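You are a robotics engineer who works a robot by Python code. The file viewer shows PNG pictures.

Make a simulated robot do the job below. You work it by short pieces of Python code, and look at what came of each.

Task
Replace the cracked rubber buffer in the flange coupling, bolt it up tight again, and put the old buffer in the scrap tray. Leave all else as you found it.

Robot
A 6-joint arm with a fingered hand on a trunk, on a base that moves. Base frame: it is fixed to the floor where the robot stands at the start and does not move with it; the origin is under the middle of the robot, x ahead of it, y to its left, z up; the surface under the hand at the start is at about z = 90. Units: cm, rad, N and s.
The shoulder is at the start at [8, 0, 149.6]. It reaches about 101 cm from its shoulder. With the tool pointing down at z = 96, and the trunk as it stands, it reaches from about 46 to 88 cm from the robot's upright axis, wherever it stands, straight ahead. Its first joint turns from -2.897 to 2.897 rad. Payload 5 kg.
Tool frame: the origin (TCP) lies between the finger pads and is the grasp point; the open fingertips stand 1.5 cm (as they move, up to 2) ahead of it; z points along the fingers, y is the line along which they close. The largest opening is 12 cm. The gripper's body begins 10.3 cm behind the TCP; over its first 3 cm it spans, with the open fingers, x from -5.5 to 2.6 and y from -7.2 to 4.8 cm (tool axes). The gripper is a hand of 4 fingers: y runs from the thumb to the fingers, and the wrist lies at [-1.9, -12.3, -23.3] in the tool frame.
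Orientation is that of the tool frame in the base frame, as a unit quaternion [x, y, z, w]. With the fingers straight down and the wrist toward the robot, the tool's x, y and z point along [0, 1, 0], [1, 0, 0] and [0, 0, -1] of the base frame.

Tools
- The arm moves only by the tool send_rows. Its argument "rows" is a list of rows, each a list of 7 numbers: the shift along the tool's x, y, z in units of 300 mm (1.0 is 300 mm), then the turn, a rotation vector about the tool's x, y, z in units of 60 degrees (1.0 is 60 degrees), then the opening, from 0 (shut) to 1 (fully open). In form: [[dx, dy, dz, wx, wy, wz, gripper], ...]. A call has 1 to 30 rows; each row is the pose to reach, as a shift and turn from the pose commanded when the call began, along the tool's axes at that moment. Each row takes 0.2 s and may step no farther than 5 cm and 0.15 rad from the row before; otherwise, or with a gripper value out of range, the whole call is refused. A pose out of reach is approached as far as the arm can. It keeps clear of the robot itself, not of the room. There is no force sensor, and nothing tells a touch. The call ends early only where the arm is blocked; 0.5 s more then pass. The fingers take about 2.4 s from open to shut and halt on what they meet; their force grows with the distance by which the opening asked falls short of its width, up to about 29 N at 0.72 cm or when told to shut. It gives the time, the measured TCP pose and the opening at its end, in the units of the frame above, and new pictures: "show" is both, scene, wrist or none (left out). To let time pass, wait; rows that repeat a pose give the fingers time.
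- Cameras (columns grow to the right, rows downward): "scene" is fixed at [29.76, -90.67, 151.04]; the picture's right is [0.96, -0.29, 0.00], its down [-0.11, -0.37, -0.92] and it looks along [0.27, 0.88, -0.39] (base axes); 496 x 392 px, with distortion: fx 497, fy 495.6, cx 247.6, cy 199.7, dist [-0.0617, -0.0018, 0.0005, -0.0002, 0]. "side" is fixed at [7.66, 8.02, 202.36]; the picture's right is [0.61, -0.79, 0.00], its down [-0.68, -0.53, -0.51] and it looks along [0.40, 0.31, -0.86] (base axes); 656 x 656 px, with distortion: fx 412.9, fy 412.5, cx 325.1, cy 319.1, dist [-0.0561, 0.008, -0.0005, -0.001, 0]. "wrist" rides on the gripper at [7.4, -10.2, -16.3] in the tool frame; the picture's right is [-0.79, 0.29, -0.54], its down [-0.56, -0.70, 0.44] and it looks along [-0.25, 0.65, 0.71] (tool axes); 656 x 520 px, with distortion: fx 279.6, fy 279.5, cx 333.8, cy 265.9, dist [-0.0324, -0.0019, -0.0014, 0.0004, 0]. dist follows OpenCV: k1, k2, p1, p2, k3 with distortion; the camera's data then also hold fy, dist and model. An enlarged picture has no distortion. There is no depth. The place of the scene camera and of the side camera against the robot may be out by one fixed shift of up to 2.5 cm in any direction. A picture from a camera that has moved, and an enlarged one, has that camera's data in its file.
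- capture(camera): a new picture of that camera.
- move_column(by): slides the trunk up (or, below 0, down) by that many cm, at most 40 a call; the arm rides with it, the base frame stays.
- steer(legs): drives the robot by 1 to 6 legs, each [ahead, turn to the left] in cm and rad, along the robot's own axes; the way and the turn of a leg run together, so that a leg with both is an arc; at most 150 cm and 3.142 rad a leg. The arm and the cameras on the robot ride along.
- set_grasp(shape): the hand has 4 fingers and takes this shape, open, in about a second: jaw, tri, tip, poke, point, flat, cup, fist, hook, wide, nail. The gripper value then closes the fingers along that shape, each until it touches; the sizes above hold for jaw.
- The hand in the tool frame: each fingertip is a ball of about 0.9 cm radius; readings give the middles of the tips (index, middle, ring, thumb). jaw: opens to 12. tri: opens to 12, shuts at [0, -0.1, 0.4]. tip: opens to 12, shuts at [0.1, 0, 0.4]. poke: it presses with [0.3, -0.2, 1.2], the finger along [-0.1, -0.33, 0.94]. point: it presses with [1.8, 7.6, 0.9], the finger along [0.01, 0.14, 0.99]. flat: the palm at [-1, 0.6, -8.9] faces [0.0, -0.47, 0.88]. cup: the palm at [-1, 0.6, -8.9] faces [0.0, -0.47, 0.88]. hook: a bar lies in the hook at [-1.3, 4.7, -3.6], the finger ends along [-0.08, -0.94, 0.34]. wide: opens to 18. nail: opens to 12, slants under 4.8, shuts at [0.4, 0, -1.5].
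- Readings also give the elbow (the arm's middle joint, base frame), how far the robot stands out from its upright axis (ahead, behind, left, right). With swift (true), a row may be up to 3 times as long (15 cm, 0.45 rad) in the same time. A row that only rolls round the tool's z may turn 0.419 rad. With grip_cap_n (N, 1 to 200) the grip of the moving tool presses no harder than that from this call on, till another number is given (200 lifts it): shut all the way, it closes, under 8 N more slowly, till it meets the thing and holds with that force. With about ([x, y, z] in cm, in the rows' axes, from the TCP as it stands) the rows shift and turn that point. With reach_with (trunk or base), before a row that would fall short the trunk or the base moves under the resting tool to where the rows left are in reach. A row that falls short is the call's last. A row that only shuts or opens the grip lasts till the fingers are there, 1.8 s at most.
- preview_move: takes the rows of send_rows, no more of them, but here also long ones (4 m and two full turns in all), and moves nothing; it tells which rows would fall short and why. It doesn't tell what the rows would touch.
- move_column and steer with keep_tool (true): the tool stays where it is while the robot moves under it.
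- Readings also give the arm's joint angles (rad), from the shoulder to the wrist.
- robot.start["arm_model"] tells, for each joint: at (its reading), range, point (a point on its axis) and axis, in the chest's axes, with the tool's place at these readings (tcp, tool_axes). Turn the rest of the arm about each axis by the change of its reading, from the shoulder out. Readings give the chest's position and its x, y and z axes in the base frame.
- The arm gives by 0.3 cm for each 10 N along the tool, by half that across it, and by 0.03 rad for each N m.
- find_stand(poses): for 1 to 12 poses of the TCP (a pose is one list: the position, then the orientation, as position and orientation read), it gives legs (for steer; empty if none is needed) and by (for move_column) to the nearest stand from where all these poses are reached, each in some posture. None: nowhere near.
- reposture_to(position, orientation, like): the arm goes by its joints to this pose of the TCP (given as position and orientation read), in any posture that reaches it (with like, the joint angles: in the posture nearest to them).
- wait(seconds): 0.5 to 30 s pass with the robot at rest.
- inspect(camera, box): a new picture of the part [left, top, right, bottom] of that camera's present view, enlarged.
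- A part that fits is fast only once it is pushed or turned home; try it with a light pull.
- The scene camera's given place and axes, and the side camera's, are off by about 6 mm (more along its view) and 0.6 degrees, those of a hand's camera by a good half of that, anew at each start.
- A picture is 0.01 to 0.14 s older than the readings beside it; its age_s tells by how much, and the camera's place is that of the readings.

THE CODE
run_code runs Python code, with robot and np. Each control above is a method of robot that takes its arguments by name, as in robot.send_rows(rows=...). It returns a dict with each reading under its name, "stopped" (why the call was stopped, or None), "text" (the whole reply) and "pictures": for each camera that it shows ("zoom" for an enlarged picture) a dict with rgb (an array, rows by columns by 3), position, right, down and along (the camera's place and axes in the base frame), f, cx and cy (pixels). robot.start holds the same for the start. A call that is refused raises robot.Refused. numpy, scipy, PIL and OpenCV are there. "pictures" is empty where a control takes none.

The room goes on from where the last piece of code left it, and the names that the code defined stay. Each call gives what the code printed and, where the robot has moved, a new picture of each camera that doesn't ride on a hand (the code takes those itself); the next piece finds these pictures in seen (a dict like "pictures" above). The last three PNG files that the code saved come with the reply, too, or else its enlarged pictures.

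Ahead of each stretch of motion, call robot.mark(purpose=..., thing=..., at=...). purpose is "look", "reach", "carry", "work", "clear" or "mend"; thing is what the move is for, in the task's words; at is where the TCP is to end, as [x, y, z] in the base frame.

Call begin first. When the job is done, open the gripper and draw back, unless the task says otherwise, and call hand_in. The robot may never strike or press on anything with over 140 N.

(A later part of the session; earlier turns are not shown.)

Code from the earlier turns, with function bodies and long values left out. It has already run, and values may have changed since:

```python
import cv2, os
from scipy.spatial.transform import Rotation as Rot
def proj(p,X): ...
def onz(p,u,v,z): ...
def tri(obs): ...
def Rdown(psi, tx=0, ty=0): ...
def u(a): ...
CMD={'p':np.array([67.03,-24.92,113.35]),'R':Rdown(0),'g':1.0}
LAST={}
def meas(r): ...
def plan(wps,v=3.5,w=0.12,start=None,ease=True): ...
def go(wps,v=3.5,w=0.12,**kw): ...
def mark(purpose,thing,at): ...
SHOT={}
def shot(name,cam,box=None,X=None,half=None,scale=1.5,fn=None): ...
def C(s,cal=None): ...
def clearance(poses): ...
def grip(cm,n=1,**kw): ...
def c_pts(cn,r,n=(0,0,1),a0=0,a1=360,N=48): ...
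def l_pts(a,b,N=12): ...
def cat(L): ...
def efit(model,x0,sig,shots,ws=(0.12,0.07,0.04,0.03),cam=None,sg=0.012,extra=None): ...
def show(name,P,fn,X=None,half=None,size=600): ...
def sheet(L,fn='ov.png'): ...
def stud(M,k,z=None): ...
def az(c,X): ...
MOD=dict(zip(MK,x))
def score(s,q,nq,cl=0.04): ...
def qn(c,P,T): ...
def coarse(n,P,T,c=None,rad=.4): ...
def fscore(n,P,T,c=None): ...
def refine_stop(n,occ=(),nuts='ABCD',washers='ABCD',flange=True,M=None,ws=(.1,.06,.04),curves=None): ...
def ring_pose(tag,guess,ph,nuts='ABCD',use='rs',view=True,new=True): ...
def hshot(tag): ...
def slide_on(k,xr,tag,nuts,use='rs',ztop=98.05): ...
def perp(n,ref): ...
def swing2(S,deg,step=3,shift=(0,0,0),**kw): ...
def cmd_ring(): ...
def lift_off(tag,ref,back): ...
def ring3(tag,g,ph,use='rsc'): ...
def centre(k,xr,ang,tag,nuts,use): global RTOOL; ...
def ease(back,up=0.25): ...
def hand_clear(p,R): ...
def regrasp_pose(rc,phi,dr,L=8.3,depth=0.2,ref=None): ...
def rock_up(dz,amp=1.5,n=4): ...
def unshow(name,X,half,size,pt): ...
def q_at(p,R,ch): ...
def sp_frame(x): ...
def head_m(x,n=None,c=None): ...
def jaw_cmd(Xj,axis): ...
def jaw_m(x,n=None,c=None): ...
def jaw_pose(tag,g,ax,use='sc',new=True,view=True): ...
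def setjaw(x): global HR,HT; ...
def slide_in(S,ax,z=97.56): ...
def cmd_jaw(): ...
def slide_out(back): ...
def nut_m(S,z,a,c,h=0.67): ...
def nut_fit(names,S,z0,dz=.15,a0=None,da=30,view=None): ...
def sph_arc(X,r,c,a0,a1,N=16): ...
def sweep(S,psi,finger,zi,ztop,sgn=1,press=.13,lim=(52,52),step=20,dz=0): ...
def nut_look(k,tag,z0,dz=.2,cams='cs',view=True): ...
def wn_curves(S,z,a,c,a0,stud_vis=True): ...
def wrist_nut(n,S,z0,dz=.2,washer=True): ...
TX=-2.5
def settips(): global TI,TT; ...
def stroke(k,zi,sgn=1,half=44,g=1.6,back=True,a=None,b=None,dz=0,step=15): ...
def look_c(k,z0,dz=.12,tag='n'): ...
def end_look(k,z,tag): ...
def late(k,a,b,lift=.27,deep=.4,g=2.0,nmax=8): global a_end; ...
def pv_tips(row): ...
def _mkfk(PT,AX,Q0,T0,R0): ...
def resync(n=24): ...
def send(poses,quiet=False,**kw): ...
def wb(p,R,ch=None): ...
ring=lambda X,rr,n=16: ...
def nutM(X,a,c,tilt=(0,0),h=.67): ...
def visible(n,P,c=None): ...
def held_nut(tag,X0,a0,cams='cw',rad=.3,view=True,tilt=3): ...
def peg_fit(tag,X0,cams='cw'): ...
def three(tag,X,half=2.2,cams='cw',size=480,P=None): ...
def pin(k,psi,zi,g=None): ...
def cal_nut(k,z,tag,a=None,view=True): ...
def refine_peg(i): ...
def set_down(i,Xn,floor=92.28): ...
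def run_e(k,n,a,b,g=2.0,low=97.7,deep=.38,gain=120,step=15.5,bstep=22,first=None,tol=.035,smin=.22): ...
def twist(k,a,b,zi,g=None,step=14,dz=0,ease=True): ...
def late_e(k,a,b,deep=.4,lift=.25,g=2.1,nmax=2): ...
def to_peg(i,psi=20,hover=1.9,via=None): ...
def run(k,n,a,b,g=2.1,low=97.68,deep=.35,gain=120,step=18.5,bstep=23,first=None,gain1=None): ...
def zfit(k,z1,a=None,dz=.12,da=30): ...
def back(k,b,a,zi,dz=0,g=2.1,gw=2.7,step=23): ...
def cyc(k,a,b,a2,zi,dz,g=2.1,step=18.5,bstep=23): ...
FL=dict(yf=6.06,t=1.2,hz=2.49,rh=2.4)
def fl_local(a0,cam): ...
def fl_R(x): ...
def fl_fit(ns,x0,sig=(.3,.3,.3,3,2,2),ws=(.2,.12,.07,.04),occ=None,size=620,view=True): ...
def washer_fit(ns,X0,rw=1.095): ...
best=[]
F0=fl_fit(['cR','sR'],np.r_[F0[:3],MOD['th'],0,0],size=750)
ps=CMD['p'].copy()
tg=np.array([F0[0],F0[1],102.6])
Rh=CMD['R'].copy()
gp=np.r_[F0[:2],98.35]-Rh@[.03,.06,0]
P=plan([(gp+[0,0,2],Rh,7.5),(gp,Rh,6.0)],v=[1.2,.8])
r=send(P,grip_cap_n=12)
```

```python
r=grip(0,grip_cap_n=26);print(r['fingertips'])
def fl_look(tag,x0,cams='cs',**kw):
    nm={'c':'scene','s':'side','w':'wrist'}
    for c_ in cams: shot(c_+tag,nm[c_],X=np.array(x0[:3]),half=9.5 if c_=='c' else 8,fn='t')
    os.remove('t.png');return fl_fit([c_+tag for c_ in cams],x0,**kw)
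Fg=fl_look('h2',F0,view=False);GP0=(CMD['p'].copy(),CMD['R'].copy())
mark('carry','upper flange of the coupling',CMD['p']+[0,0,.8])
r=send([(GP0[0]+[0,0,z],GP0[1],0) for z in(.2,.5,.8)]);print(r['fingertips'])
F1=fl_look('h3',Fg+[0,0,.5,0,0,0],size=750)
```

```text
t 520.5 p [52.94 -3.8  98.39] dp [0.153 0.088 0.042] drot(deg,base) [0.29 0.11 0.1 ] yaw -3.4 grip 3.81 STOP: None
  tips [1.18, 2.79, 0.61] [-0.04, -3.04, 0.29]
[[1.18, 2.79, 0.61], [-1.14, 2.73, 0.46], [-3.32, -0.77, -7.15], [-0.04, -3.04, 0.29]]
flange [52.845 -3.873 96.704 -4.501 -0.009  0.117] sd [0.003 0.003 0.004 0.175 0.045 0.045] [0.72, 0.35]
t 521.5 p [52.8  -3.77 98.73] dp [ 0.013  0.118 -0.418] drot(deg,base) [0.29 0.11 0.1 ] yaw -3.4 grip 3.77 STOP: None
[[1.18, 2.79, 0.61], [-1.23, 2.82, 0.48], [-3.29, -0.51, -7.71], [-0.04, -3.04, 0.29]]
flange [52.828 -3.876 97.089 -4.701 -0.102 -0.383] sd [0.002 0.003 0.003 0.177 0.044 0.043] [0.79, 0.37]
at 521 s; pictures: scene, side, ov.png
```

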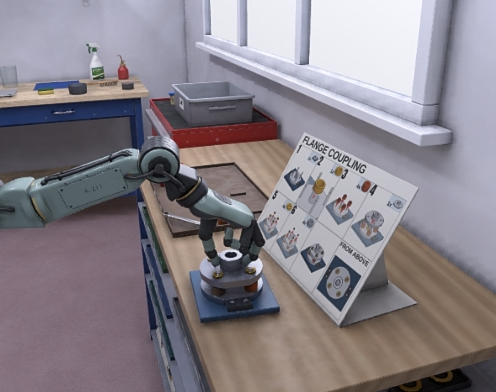

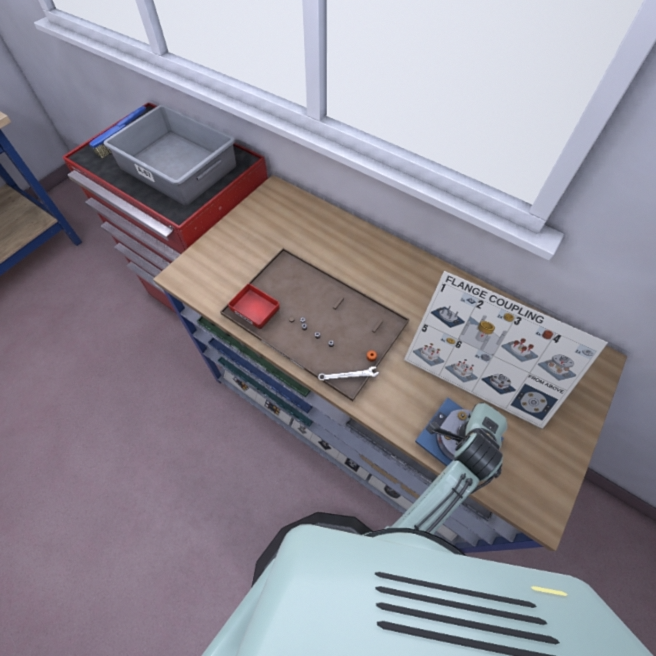

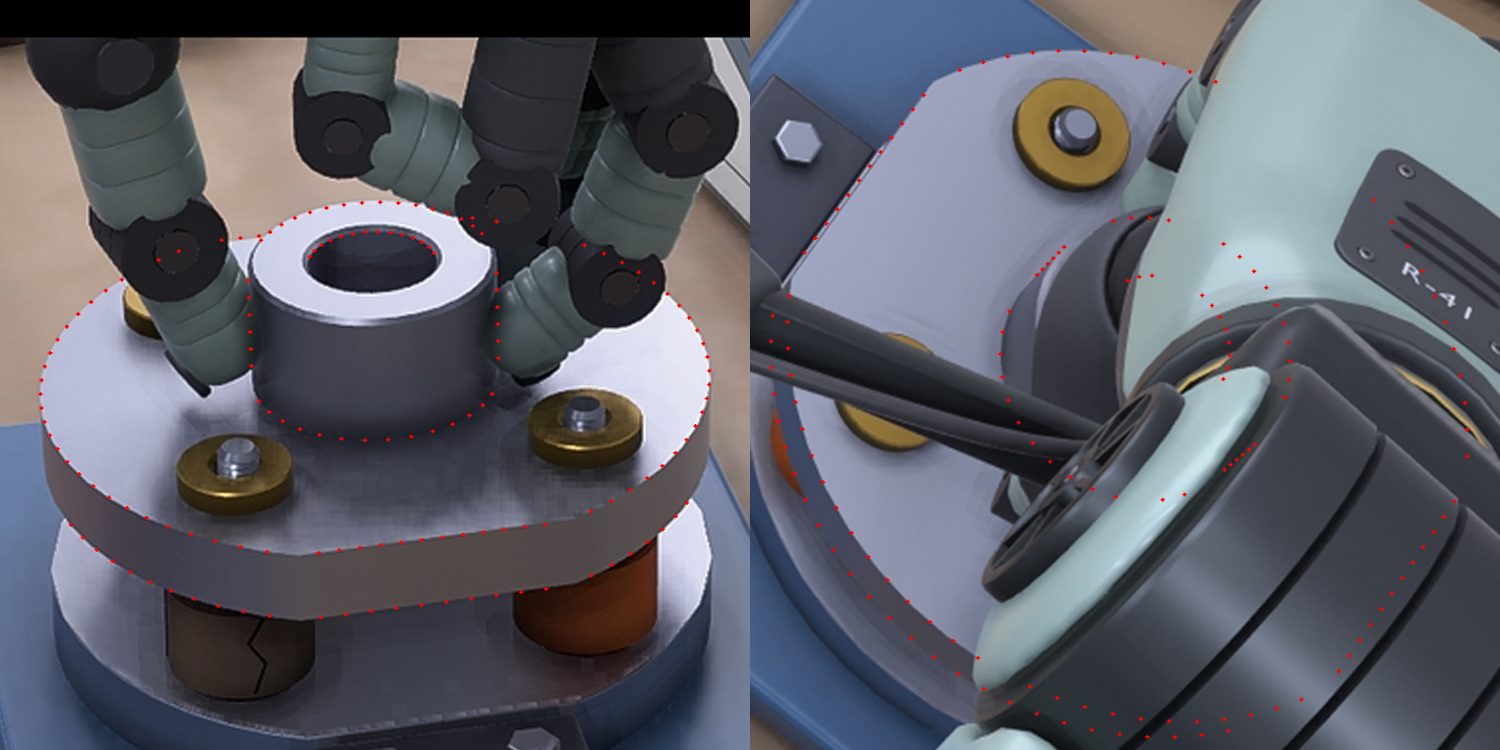

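```python
full=robot.capture(camera='scene')['pictures']['scene'];SHOT['cfull']=dict(full,cam='scene',scale=1,r=LAST['r'],cmd=dict(CMD))
c=C('cfull');print([onz(c,x,y,90.15).round(1) for x,y in((201,322.5),(279,312))])
ps=CMD['p'].copy();dzf=F1[2]-ps[2]
FX=np.array([54.,-23.2]);tg=np.r_[ps[:2]+FX-F1[:2],91.55+1.0-dzf]
P=plan([(ps+[0,0,1.6],None,None),(ps+[0,0,3.3],None,None),(ps+[.15,-2.5,4.2],None,None),(np.r_[tg[0]-.2,-17.5,ps[2]+3.2],None,None),(np.r_[tg[0],tg[1]+.6,tg[2]+3.2],None,None),(tg,None,None)],v=[.8,1,1.6,2.6,2.2,1.3])
clearance(P);print(len(P));print([(p-ps+F1[:3]).round(1).tolist() for p,_,_ in P])
```

```text
[array([ 44.6, -11.8,  90.2]), array([ 60.3, -13. ,  90.2])]
clear wrist/hand/cam [32.236  8.422 28.832] ik err 0.0 q end [ 0.636  0.075  0.     1.666  0.375 -1.178 -0.619]
17
[[52.8, -3.9, 97.4], [52.8, -3.9, 98.1], [52.8, -3.9, 99.0], [52.8, -3.9, 100.0], [52.9, -4.3, 100.8], [53.0, -6.2, 101.3], [53.1, -8.4, 101.2], [53.3, -11.1, 101.1], [53.6, -14.0, 100.8], [53.8, -16.6, 100.5], [53.9, -18.7, 99.8], [53.9, -20.7, 98.3], [54.0, -22.2, 96.6], [54.0, -22.8, 95.1], [54.0, -23.1, 93.8], [54.0, -23.2, 92.9], [54.0, -23.2, 92.6]]
at 521 s; pictures: none, as the robot has not moved
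```

```python
mark('carry','upper flange of the coupling',tg)
r=send(P);print(r['fingertips'])
F2=fl_look('h4',np.r_[FX,92.55,F1[3],0,0],size=750,ws=(.3,.2,.12,.07,.04))
```

```text
t 525.2 p [ 53.82 -23.22  94.56] dp [-0.138 -0.008 -0.049] drot(deg,base) [-0.2  -0.03  0.01] yaw -3.5 grip 3.42 STOP: None
[[1.16, 2.64, 0.4], [-1.1, 2.6, 0.54], [-3.29, -0.51, -7.71], [0.12, -2.76, 0.29]]
flange [ 53.912 -23.304  92.762  -4.074  -0.344  -1.339] sd [0.003 0.003 0.003 0.142 0.041 0.063] [0.7, 0.6]
at 525 s; pictures: scene, side, ov.png
```

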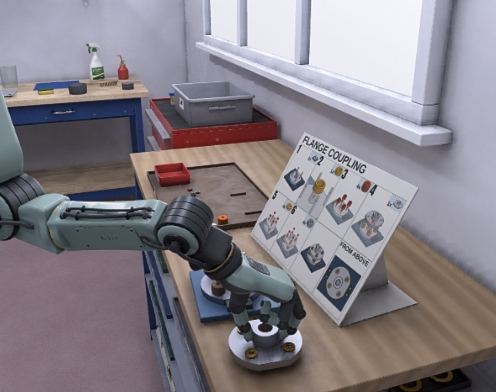

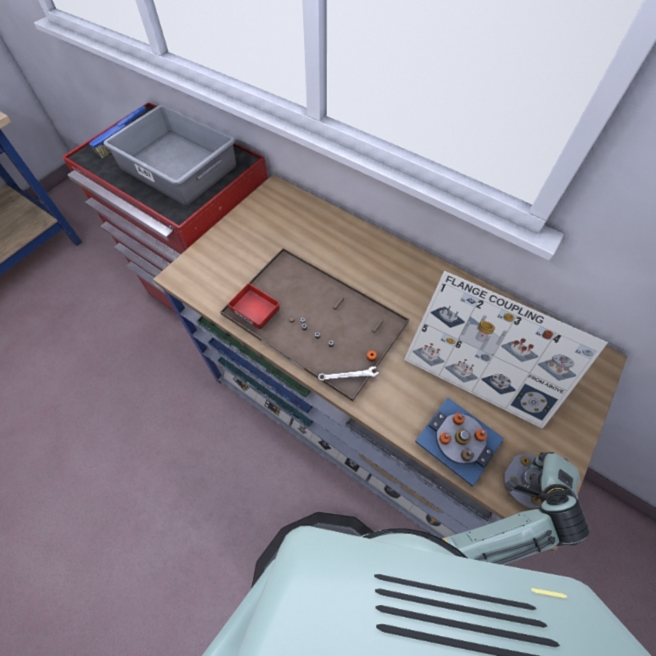

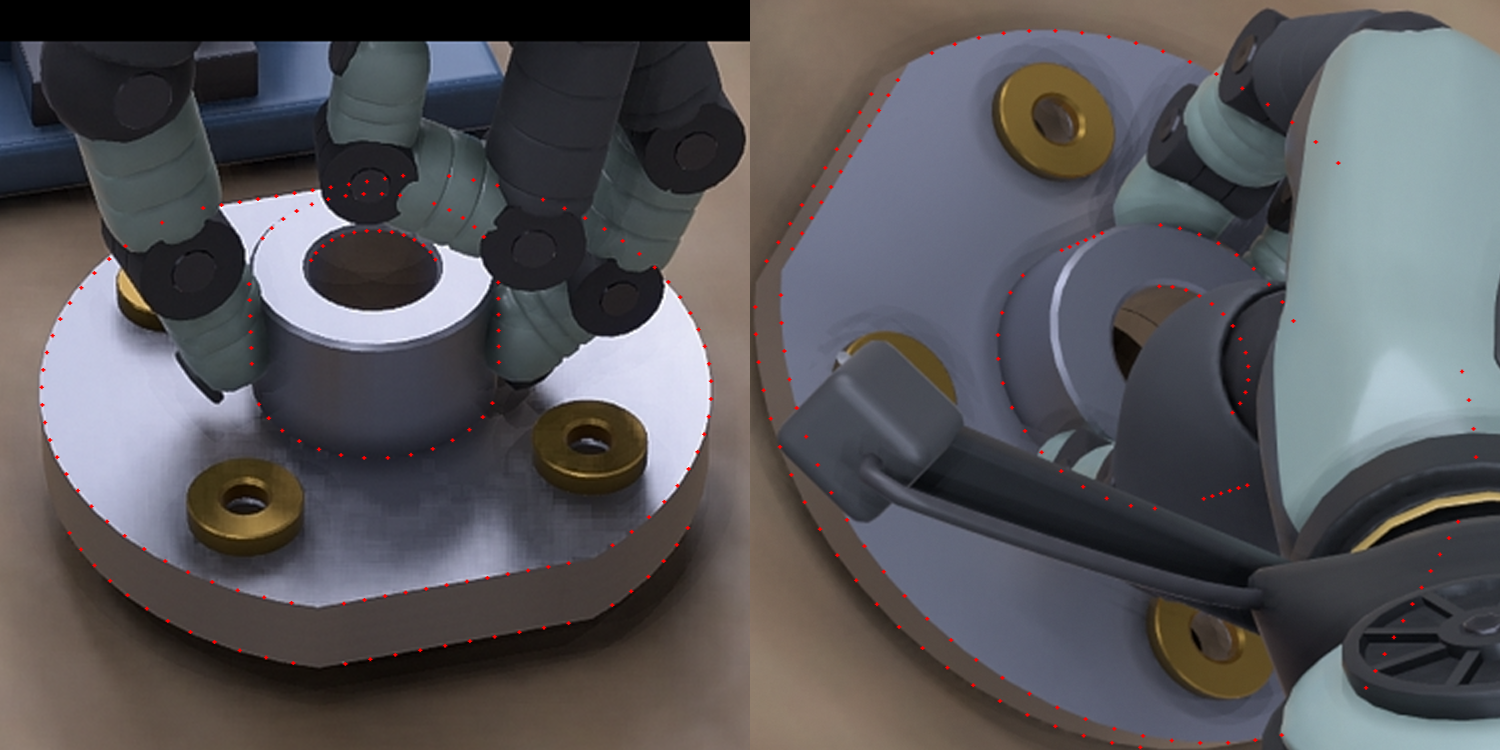

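```python
ps=CMD['p'].copy()
mark('carry','upper flange of the coupling',ps-[0,0,1.35])
r=send([(ps-[0,0,z],CMD['R'],0) for z in(.45,.9,1.2,1.35)])
F3=fl_look('h5',F2-[0,0,1.2,0,F2[4],F2[5]],view=False)
if F3[2]<91.68 and abs(F3[4])<.8 and abs(F3[5])<.8:
    mark('clear','upper flange of the coupling',CMD['p']);r=grip(6.0);F3=fl_look('h6',F3,view=False)
shot('sO','side',X=np.array([MOD['cx'],MOD['cy'],94.5]),half=8,fn='sO',scale=1.6)
```

```text
t 526.3 p [ 53.94 -23.19  93.41] dp [-0.018  0.022  0.151] drot(deg,base) [-0.12  0.04  0.1 ] yaw -3.4 grip 3.36 STOP: None
flange [ 53.902 -23.229  91.531  -3.4    -0.053  -0.388] sd [0.003 0.003 0.004 0.146 0.048 0.065] [0.66, 0.55]
t 528.0 p [ 54.04 -23.29  93.2 ] dp [ 0.082 -0.078 -0.059] drot(deg,base) [-0.12 -0.12  0.17] yaw -3.3 grip 6.0 STOP: None
  tips [1.08, 3.9, 0.53] [0.0, -3.98, 0.32]
flange [ 53.87  -23.236  91.515  -3.537  -0.191  -0.22 ] sd [0.003 0.002 0.003 0.124 0.042 0.064] [0.66, 0.57]
at 528 s; pictures: scene, side, sO.png
```

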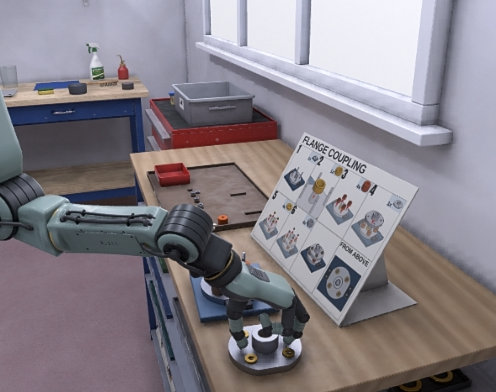

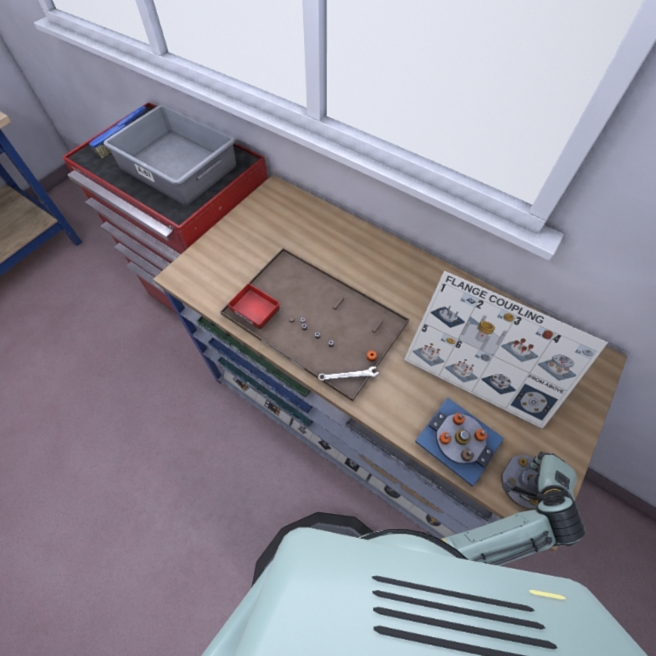

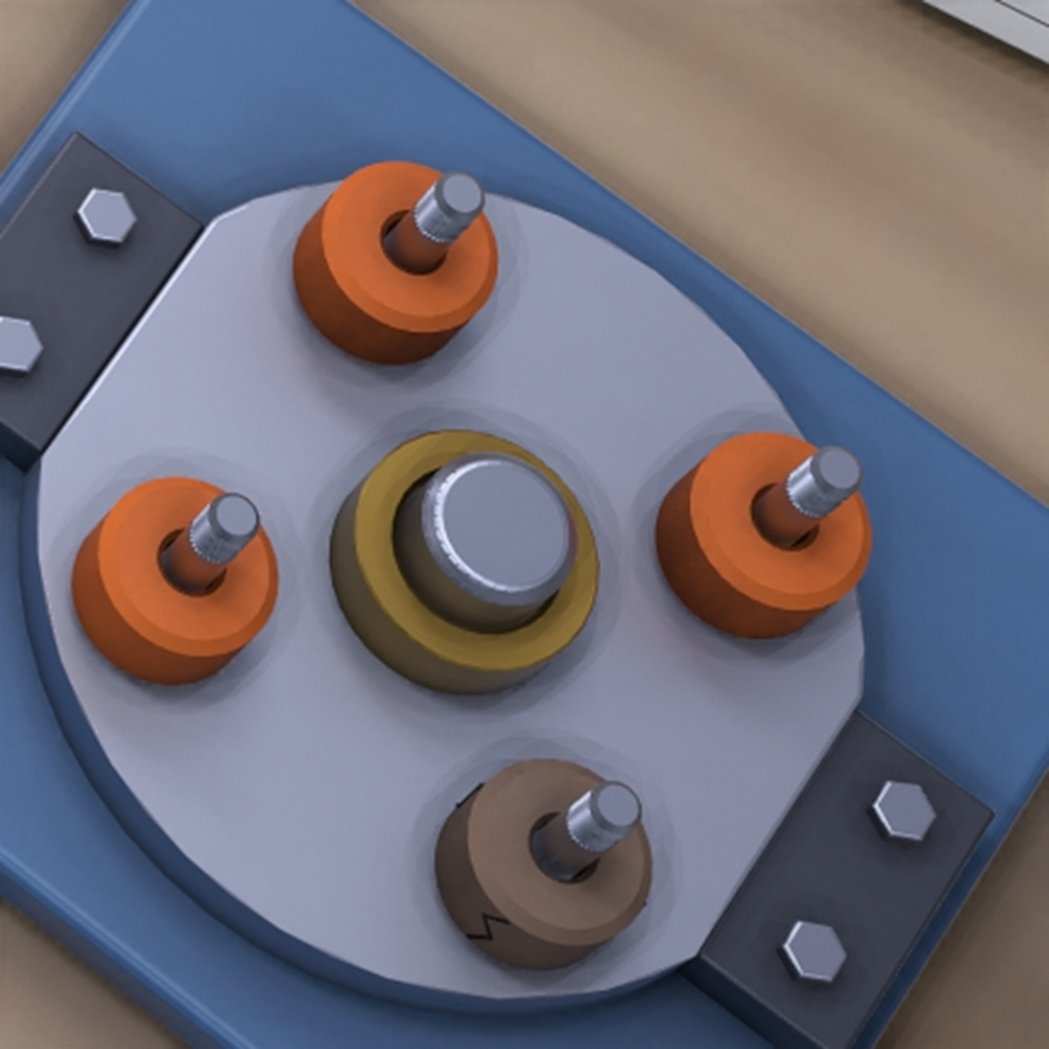

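```python
GP1=(CMD['p'].copy(),CMD['R'].copy());FT=F3.copy()
ps=CMD['p'].copy();Rb=Rdown(-48.5,tx=-1.5);SA=stud(MOD,'A')
gb=np.r_[SA[:2],94.9]-Rb@[.03,.05,0]-np.array([.08,0,0])
P=plan([(ps+[0,0,2.6],None,6),((52.5,-18,99.3),Rdown(-17,-1.5),5.2),(gb+[.3,-1.0,5.2],Rdown(-44,-1.5),4.4),(gb+[0,0,2.6],Rb,4.1),(gb,Rb,4.0)],v=[1.4,3,3,1.8,1.1],w=.14)
clearance(P);print(len(P))
mark('reach','cracked rubber buffer',gb)
r=send(P,grip_cap_n=6);print(r['fingertips'])
sheet(three('b1',np.r_[SA[:2],95.],half=4.5,cams='csw',size=520))
```

```text
clear wrist/hand/cam [30.87   8.027 22.821] ik err 0.0 q end [-0.043 -0.162  0.     1.926 -0.521 -1.334  0.901]
14
t 531.1 p [49.11 -7.05 94.94] dp [-0.132 -0.047  0.041] drot(deg,base) [ 0.08 -0.14 -0.02] yaw -48.5 grip 4.14 STOP: None
[[1.06, 2.91, 0.51], [-1.1, 2.92, 0.42], [-3.24, -0.97, -6.47], [-0.03, -3.13, 0.29]]
at 531 s; pictures: scene, side, ov.png
```

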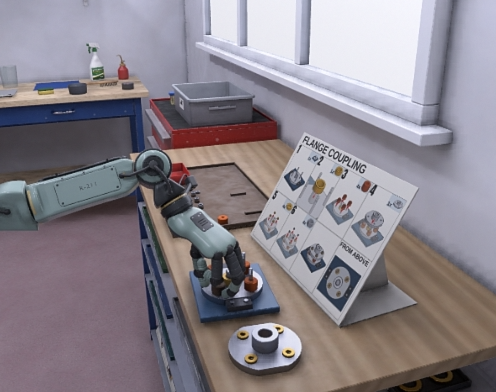

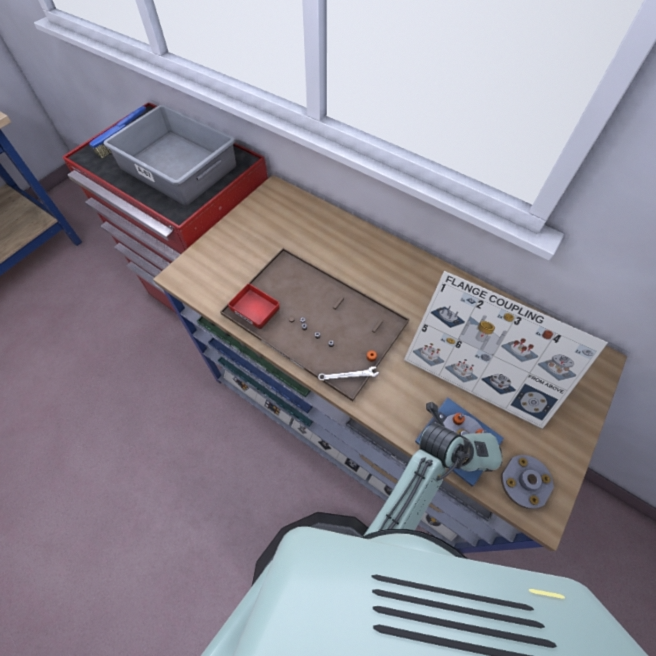

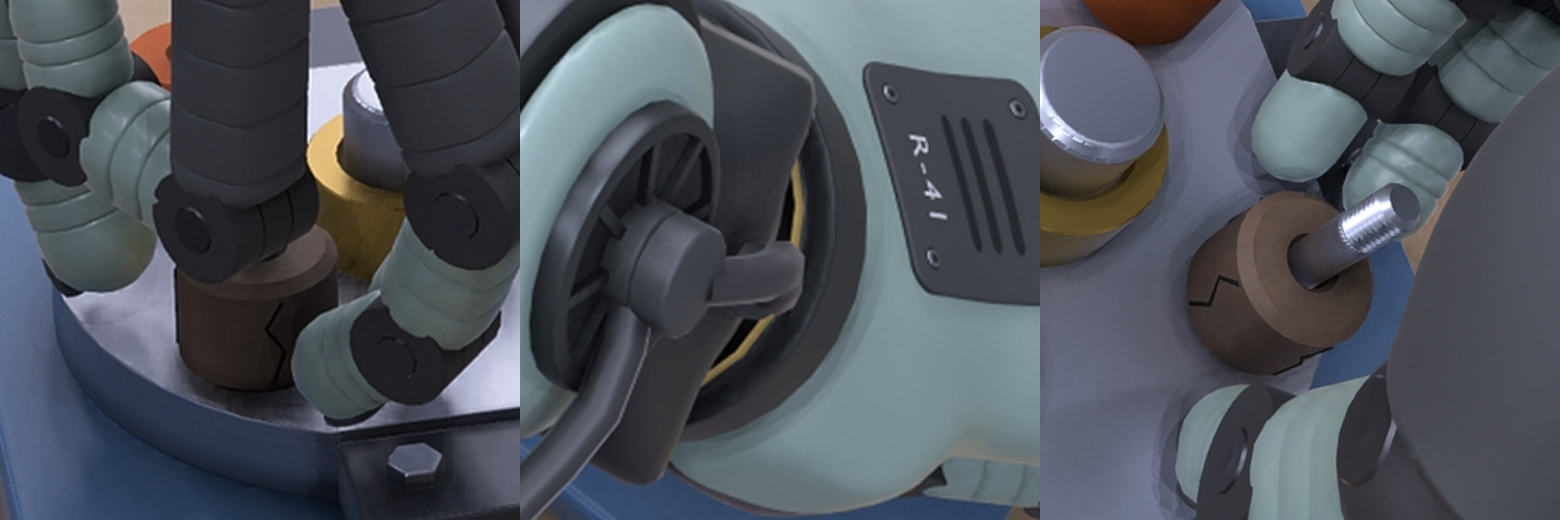

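```python
r=grip(0,grip_cap_n=6);print(r['fingertips'])
ps=CMD['p'].copy()
mark('carry','cracked rubber buffer',ps+[0,0,5.6])
r=go([(ps+[.08,0,1.5],None,None),(ps+[.1,0,5.6],None,None)],v=[.8,1.3]);print(r['fingertips'])
sheet(three('b2',np.r_[SA[:2],98.5],half=4.5,cams='cw',size=620))
```

```text
t 532.6 p [49.13 -7.06 94.98] dp [-0.112 -0.057  0.081] drot(deg,base) [ 0.12 -0.24 -0.02] yaw -48.5 grip 2.08 STOP: None
  tips [1.18, 2.11, 0.49] [-0.03, -2.03, 0.28]
[[1.18, 2.11, 0.49], [-1.13, 1.79, 0.54], [-3.31, -0.92, -6.71], [-0.03, -2.03, 0.28]]
t 534.4 p [ 49.36  -7.02 100.44] dp [ 0.018 -0.017 -0.059] drot(deg,base) [ 0.12 -0.24 -0.02] yaw -48.5 grip 2.09 STOP: None
[[1.01, 2.13, 0.47], [-1.13, 1.79, 0.54], [-3.35, -0.7, -7.36], [-0.03, -2.03, 0.28]]
at 534 s; pictures: scene, side, ov.png
```

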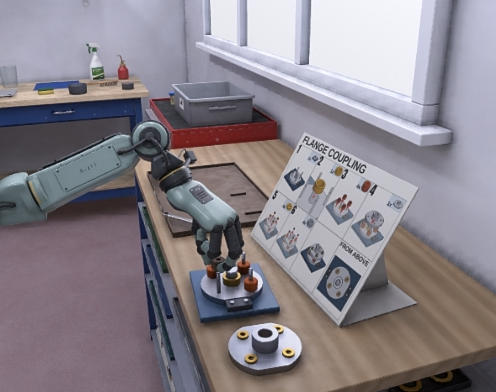

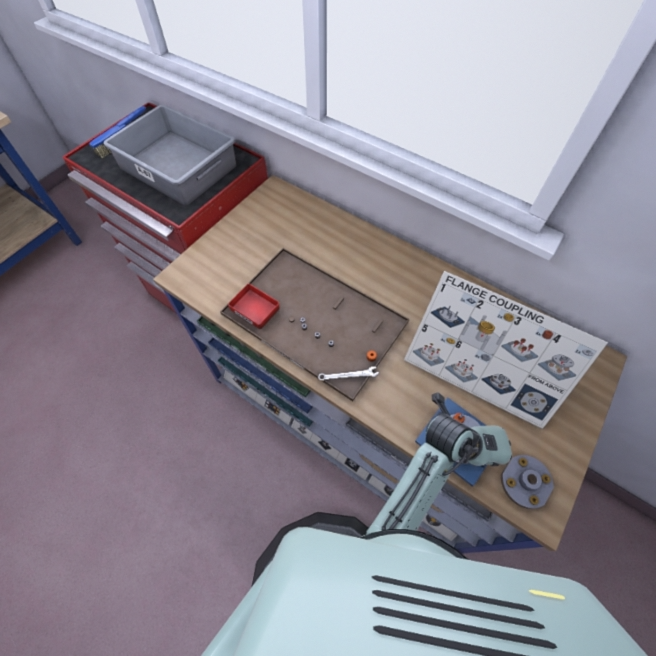

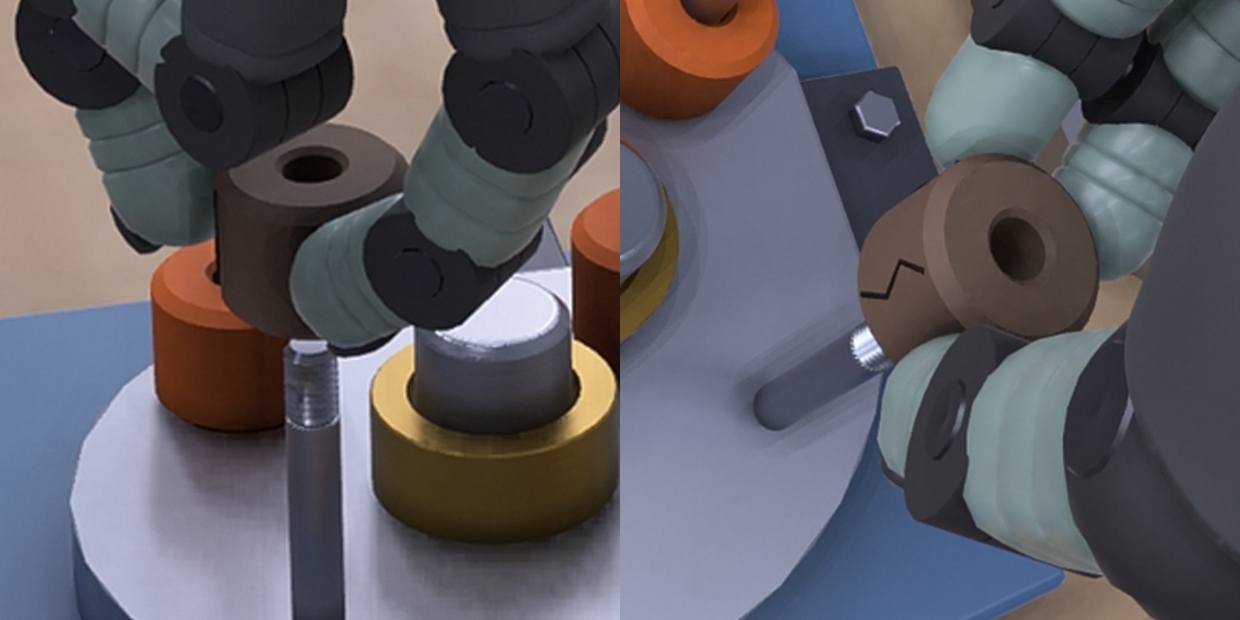

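```python
BF=dict(R=1.4,H=2.1,rt=1.2,rb=.52,ch=.2)
def bufM(x,c,X0,B=None,cam=''):
    """x: middle of the top face, tilts"""
    B=B or BF;a=az(c,X0);o=np.zeros(3)
    L=[c_pts(o,B['rt'],a0=a-80,a1=a+80,N=12),c_pts(o-[0,0,B['ch']],B['R'],a0=a-80,a1=a+80,N=12),c_pts(o-[0,0,B['H']-B['ch']],B['R'],a0=a-75,a1=a+75,N=12),c_pts(o-[0,0,.03],B['rb'],N=16)]
    for s_ in(90,-90): v=B['R']*u(a+s_);L.append(l_pts(v-[0,0,.35],v-[0,0,B['H']-.35],6))
    el=np.degrees(np.arcsin((c['position']-X0)[2]/np.linalg.norm(c['position']-X0)))
    L.append(c_pts(o,B['rt'],a0=a+130,a1=a+230,N=10) if el<40 else c_pts(o-[0,0,B['ch']],B['R'],a0=a+110,a1=a+250,N=12))
    P,T=cat(L);Rt=Rot.from_rotvec(np.radians([x[3],x[4],0])).as_matrix();return P@Rt.T+x[:3],T@Rt.T
def rubber(n,P,c):
    """points near orange or brown"""
    s=SHOT[n];q=(proj(c,P)+.5)/s['scale']-.5;im=cv2.GaussianBlur(s['rgb'],(0,0),1.2).astype(float);H,W=im.shape[:2]
    m=((im[...,0]-im[...,1])/(im.mean(-1)+8)>.14).astype(np.uint8);ppc=s['f']/((P-c['position'])@c['along']).mean();k=max(1,int(ppc*.1))
    m=cv2.dilate(m,np.ones((2*k+1,2*k+1),np.uint8));return m[np.clip(q[:,1].round().astype(int),0,H-1),np.clip(q[:,0].round().astype(int),0,W-1)]>0
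def buf_fit(ns,X0,sig=(.3,.3,.3,3,3),rad=.5,view=True,size=520):
    X0=np.array(X0,float);obs=[]
    for n in ns:
        c=C(n);P,T=bufM(np.r_[X0,0,0],c,X0);d,sc=coarse(n,P,T,c,rad=rad);obs.append((c,*proj(c,X0+d)[0]))
    X=tri(obs)[0] if len(ns)>1 else onz(*obs[0],X0[2])
    M={n:rubber(n,bufM(np.r_[X,0,0],C(n),X)[0],C(n)) for n in ns}
    model=lambda x,n,c:tuple(v[M[n]] for v in bufM(x,c,X))
    x,sd=efit(model,np.r_[X,0,0],sig,ns,ws=(.1,.06,.04))
    print('buffer top',x.round(3),'sd',sd.round(2),[fscore(n,*model(x,n,C(n))) for n in ns])
    if view: sheet([show(n,model(x,n,C(n))[0],None,X=x[:3]-[0,0,1],half=2.6,size=size) for n in ns])
    return x
x=buf_fit(['cb2','wb2'],np.r_[SA[:2],100.85],view=False)
ns=['cb2','wb2'];X=x[:3].copy();M={n:rubber(n,bufM(x,C(n),X)[0],C(n)) for n in ns}
model=lambda y,n,c:tuple(v[M[n]] for v in bufM(y[:5],c,X,dict(R=y[5],H=y[6],rt=y[7],rb=y[8],ch=y[9])))
y,sd=efit(model,np.r_[x,1.4,2.1,1.2,.52,.2],[.2,.2,.2,3,3,.1,.15,.1,.1,.05],ns,ws=(.12,.08,.05,.03));print(y.round(3))
BF=dict(R=y[5],H=y[6],rt=y[7],rb=y[8],ch=y[9]);OLDB=y[:5];GB=(CMD['p'].copy(),CMD['R'].copy())
V=[show(n,model(y,n,C(n))[0],None,X=y[:3]-[0,0,1],half=2.6,size=500) for n in ns]
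shot('snb','side',X=np.array([59,28.7,92.]),half=5,fn='snb',scale=1.3)
xn=buf_fit(['snb'],[59,28.7,90.72+BF['H']],sig=(.3,.3,.01,.1,.1),view=False)
V.append(show('snb',bufM(xn,C('snb'),xn[:3])[0],None,X=xn[:3]-[0,0,1],half=2.6,size=500));sheet(V)
```

```text
buffer top [ 49.477  -7.031 100.955   1.549  -0.941] sd [0.   0.   0.   0.2  0.18] [0.7, 0.58]
[ 49.47   -7.046 100.923   0.643  -0.311   1.434   2.026   1.183   0.448   0.129]
buffer top [59.018 28.696 92.745 -0.112  0.071] sd [0.01 0.   0.01 0.09 0.09] [0.8]
at 534 s; pictures: snb.png, ov.png
```

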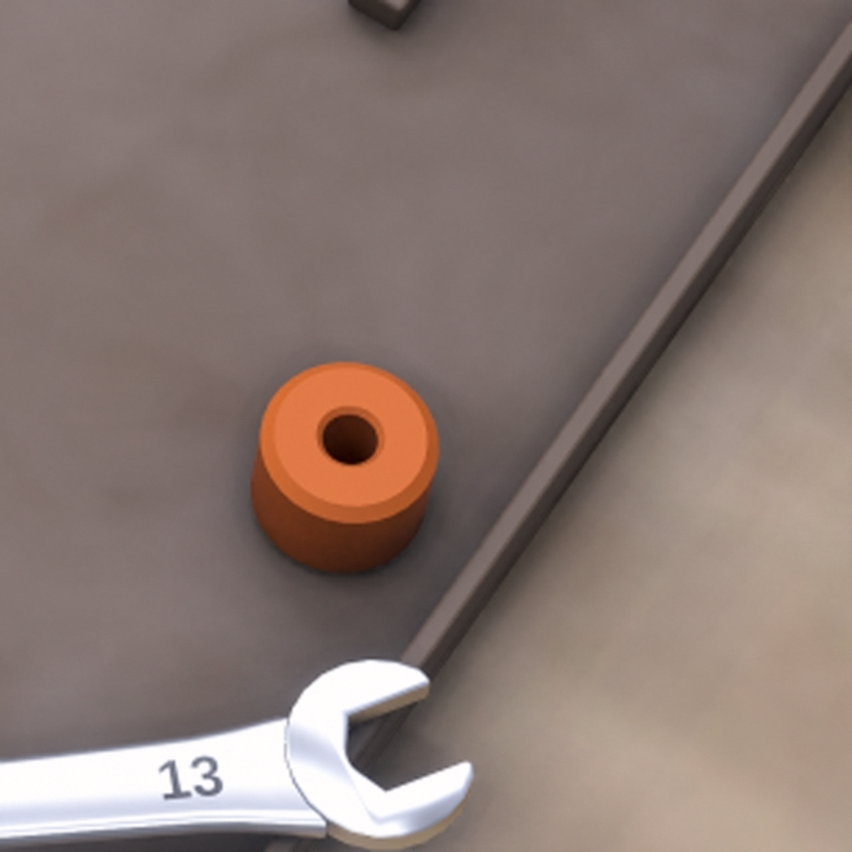

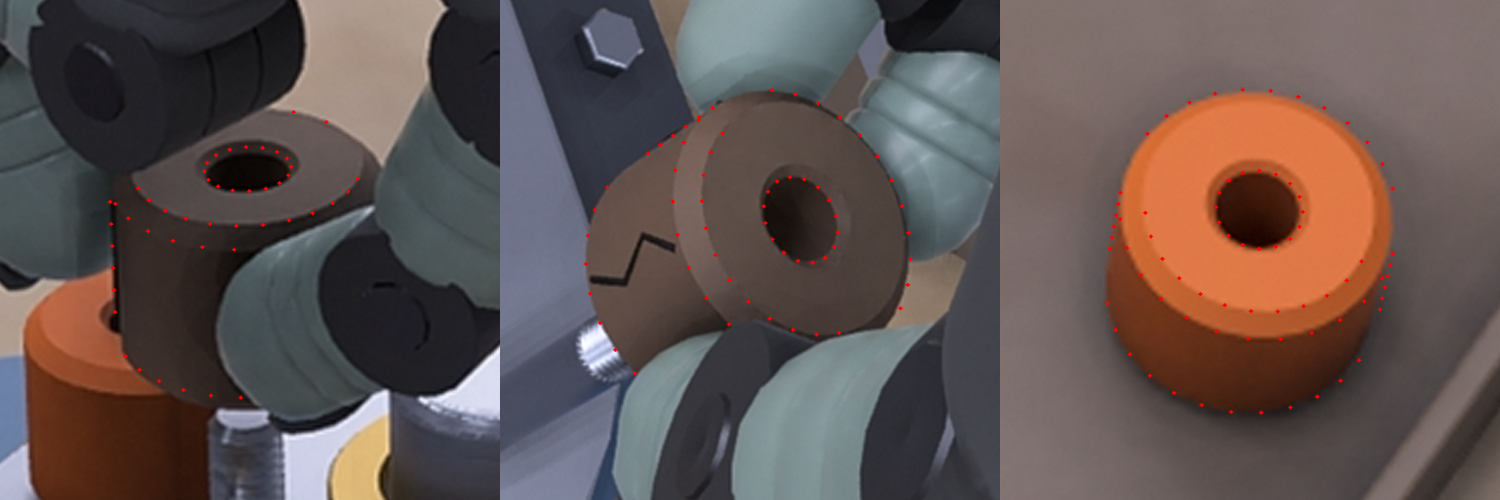

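```python
BF.update(R=1.4,H=2.05,ch=.14)
c=C('snb');print('rim inner/outer top',[onz(c,x,y,91.8).round(2) for x,y in((405,657),(620,350),(428,668),(640,362))],'spanner',[onz(c,x,y,92.5).round(2) for x,y in((370,660),(428,685),(300,705),(150,735))])
ps=CMD['p'].copy();OB=np.array([55.,18.3]);Ro=Rdown(2,tx=-1.5);tg=np.r_[OB,91.74]
P=plan([(ps+[.6,4,.7],Rdown(-40,-1.5),None),((53.5,11,99.5),Rdown(-15,-1.5),None),(tg+[0,-.5,2.6],Rdown(1,-1.5),None),(tg,Ro,None)],v=[3,3.8,3.2,1],w=.14)
clearance(P);print(len(P))
mark('carry','cracked rubber buffer',tg)
r=send(P+[(tg,Ro,4.2/12)]);print(r['fingertips']);OBP=(tg,Ro)
V=three('b3',np.r_[OB,91.3],half=4,cams='cw',size=620);sheet(V)
shot('cnb','scene',X=np.array([59,28.7,92.]),half=5,fn='cnb',scale=1.3)
```

```text
rim inner/outer top [array([56.82, 26.12, 91.8 ]), array([63.32, 26.35, 91.8 ]), array([56.88, 25.74, 91.8 ]), array([63.33, 25.98, 91.8 ])] spanner [array([56.14, 26.41, 92.5 ]), array([56.33, 25.46, 92.5 ]), array([54.86, 26.85, 92.5 ]), array([53.06, 28.4 , 92.5 ])]
clear wrist/hand/cam [26.69   2.152 24.207] ik err 0.0 q end [-0.434 -0.008  0.     1.677 -0.282 -1.055  0.461]
12
t 538.2 p [54.93 18.19 91.61] dp [-0.07 -0.11 -0.13] drot(deg,base) [ 0.22 -0.04 -0.21] yaw 1.8 grip 4.17 STOP: None
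[[1.18, 3.04, 0.46], [-1.23, 2.96, 0.5], [-3.21, -0.83, -6.69], [0.07, -3.08, 0.35]]
at 538 s; pictures: scene, side, ov.png, cnb.png
```

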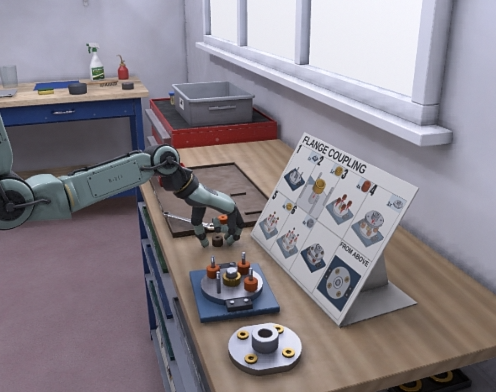

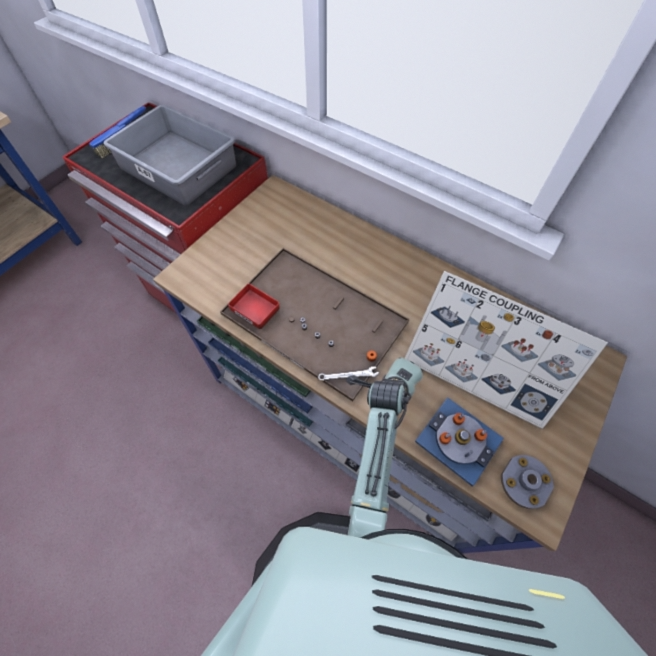

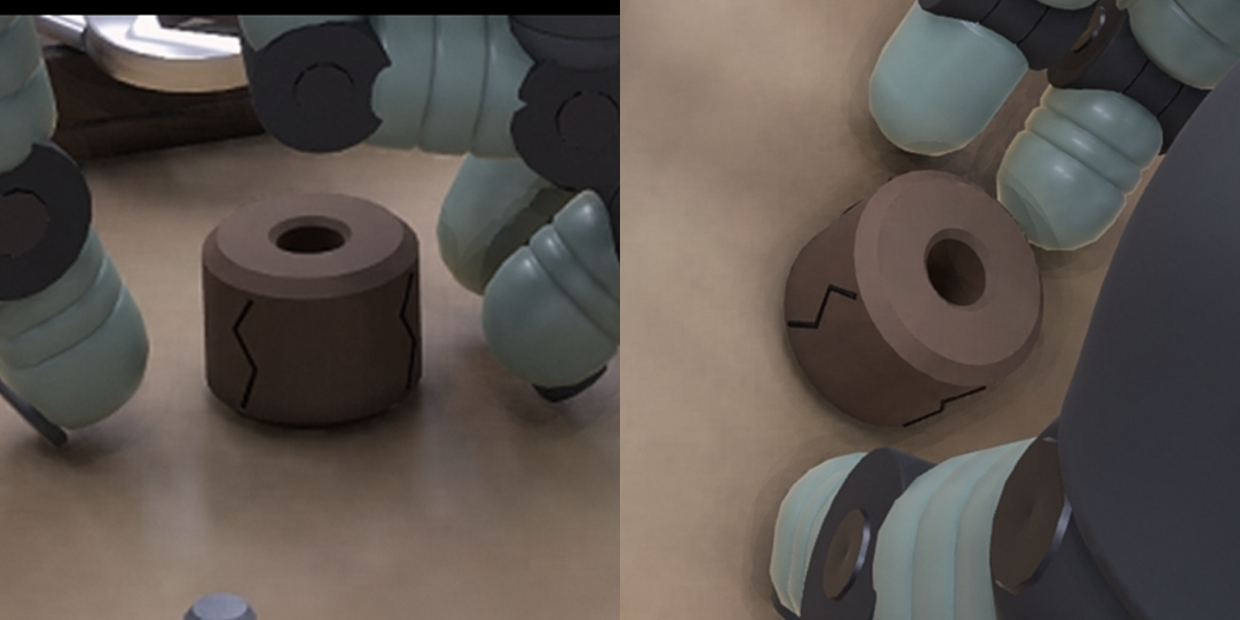

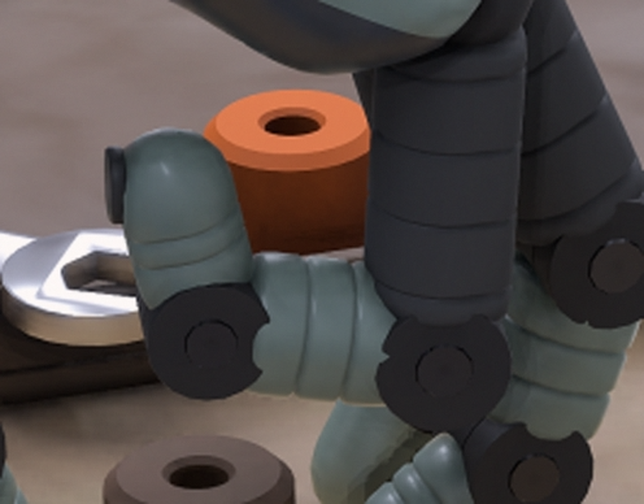

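```python
xn=buf_fit(['snb','cnb'],[59,28.7,92.78],sig=(.3,.3,.1,.1,.1),view=False)
ps=CMD['p'].copy();Rn=Rdown(4,tx=-1.5);gn=np.r_[xn[:2],92.45]-Rn@[.03,.05,0]+[.03,.08,0]
P=plan([(ps+[0,0,2.3],None,4.2),((56.2,22.5,95.6),None,None),(gn+[-.15,-.4,2.6],Rn,4.0),(gn,Rn,4.0)],v=[1.3,2.6,2.6,1.1],w=.14)
clearance(P);print(len(P))
mark('reach','new rubber buffer',gn)
r=send(P);print(r['fingertips'])
sheet(three('b4',xn[:3]-[0,0,.7],half=4,cams='cw',size=620))
p,R=meas(r);x=buf_fit(['wb4'],xn[:3],sig=(.3,.3,.01,.1,.1),view=False);print('in tool',R.T@(x[:3]-p))
```

```text
buffer top [58.977 28.701 92.803  0.047  0.135] sd [0.   0.   0.   0.08 0.09] [0.95, 0.67]
clear wrist/hand/cam [22.331  1.168 24.491] ik err 0.0 q end [-0.594  0.204  0.     1.437 -0.364 -1.068  0.607]
10
t 540.5 p [58.89 28.74 92.33] dp [-0.069 -0.008 -0.119] drot(deg,base) [ 0.03 -0.04 -0.19] yaw 3.8 grip 4.08 STOP: None
[[1.21, 2.9, 0.55], [-1.2, 2.93, 0.49], [-3.3, -0.8, -6.58], [0.01, -2.96, 0.33]]
buffer top [58.997 28.703 92.817  0.032  0.014] sd [0.01 0.   0.01 0.09 0.09] [0.84]
in tool [-0.044  0.117 -0.484]
at 541 s; pictures: scene, side, ov.png
```

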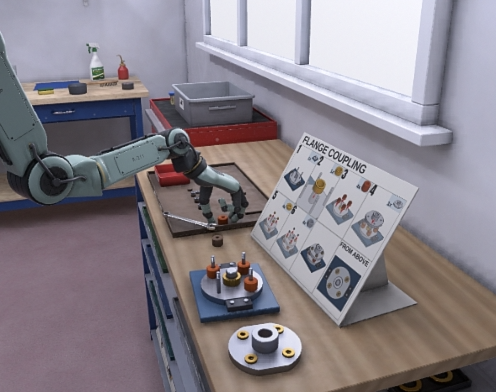

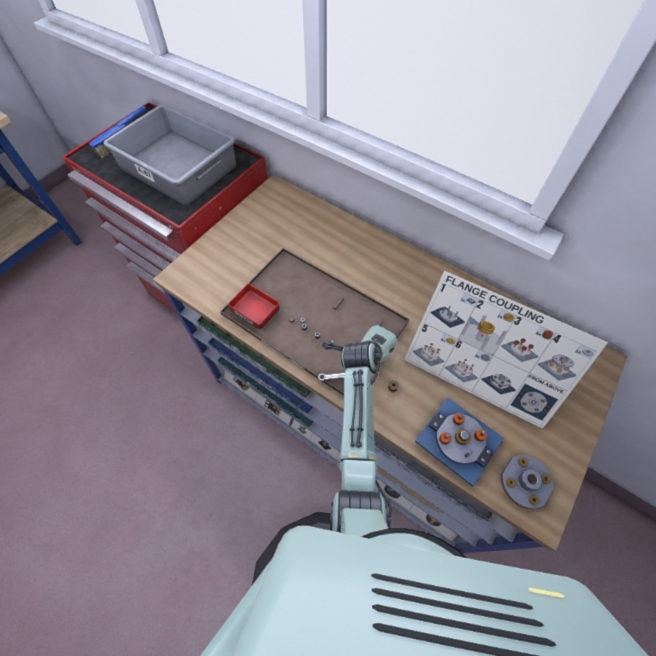

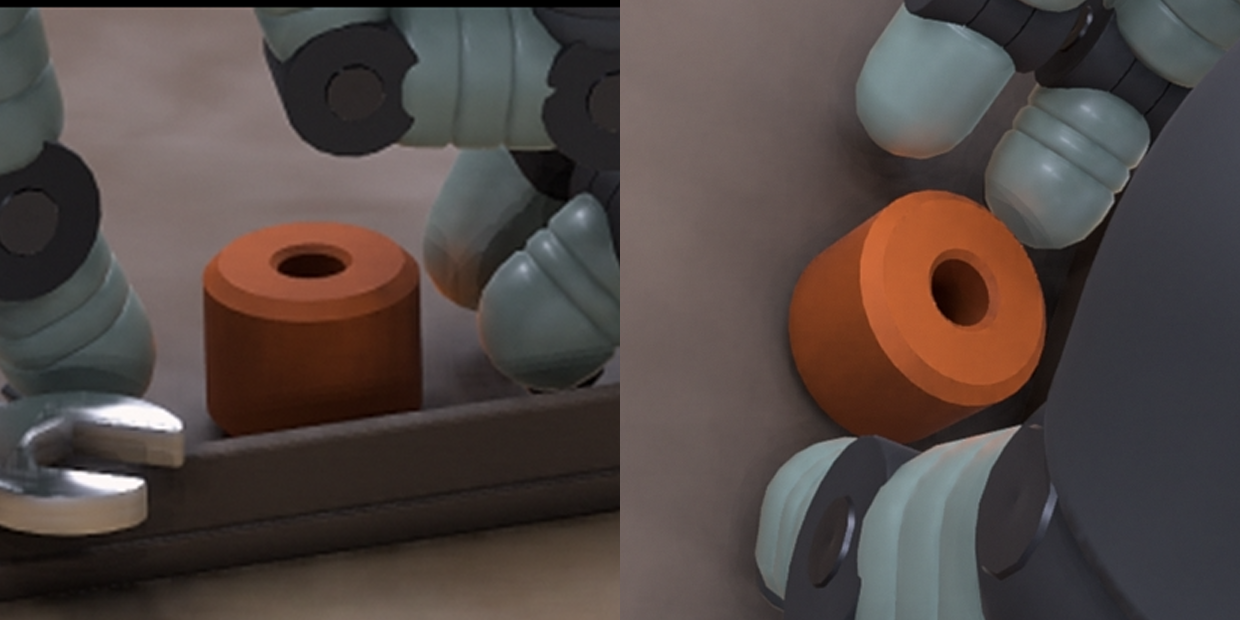

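```python
r=grip(0,grip_cap_n=6)
ps=CMD['p'].copy();tg=GB[0]+[-.09,.02,-.42]
P=plan([(ps+[0,0,1.8],None,None),((57,25,97),Rdown(-2,-1.5),None),((50.6,2,101.2),Rdown(-38,-1.5),None),(tg+[0,.4,.7],Rdown(-48,-1.5),None),(tg,GB[1],None)],v=[1,3,4,3,.7],w=.14)
clearance(P);print(len(P))
mark('carry','new rubber buffer',tg)
r=send(P);print(r['fingertips'])
def stud_tip(n,S,z=97.95):
    """shift across the line of sight that fits the stud's shank in this picture"""
    c=C(n);a=az(c,S);L=[]
    for s_ in(90,-90): v=np.r_[S[:2],0]+.39*u(a+s_);L.append(l_pts(v+[0,0,z-.25],v+[0,0,z-4],14))
    P,T=cat(L);x,_=efit(lambda x,n,c:(P+x[0]*u(a+90),T),[0.],[.2],[n],ws=(.15,.08,.04));return x[0],u(a+90)
def over_stud(tag,z,size=620):
    three(tag,np.r_[SA[:2],z-2],half=4,cams='cw');x=buf_fit(['c'+tag,'w'+tag],np.r_[SA[:2],z],size=size)
    bot=x[:3]+Rot.from_rotvec(np.radians([x[3],x[4],0])).apply([0,0,-BF['H']])
    s=[stud_tip(c_+tag,SA) for c_ in 'cw'];ds=np.linalg.solve(np.array([v[1][:2] for v in s]),[v[0] for v in s])
    print('stud seen off its model by',[round(v[0],3) for v in s],ds.round(3),'bottom - stud',(bot-SA).round(3));return x,bot,ds
x,bot,ds=over_stud('b5',100.45)
```

```text
t 541.8 p [58.88 28.71 92.37] dp [-0.079 -0.038 -0.079] drot(deg,base) [ 0.12 -0.12 -0.19] yaw 3.8 grip 2.05 STOP: None
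  tips [1.18, 1.61, 0.5] [-0.02, -2.34, 0.48]
clear wrist/hand/cam [22.49   1.69  25.415] ik err 0.0 q end [-0.043 -0.142  0.     2.061 -0.508 -1.469  0.825]
15
t 545.2 p [ 49.15  -6.99 100.1 ] dp [-0.102 -0.007  0.021] drot(deg,base) [-0.28 -0.15  0.08] yaw -48.4 grip 1.99 STOP: None
[[1.2, 1.68, 0.43], [-1.17, 1.78, 0.57], [-3.25, -0.56, -7.6], [-0.05, -2.15, 0.44]]
buffer top [ 48.991  -6.918 100.529   1.543  -1.339] sd [0.   0.   0.   0.2  0.23] [0.53, 0.79]
stud seen off its model by [np.float64(-0.018), np.float64(0.066)] [-0.047 -0.129] bottom - stud [-0.339  0.158  0.532]
at 545 s; pictures: scene, side, ov.png
```

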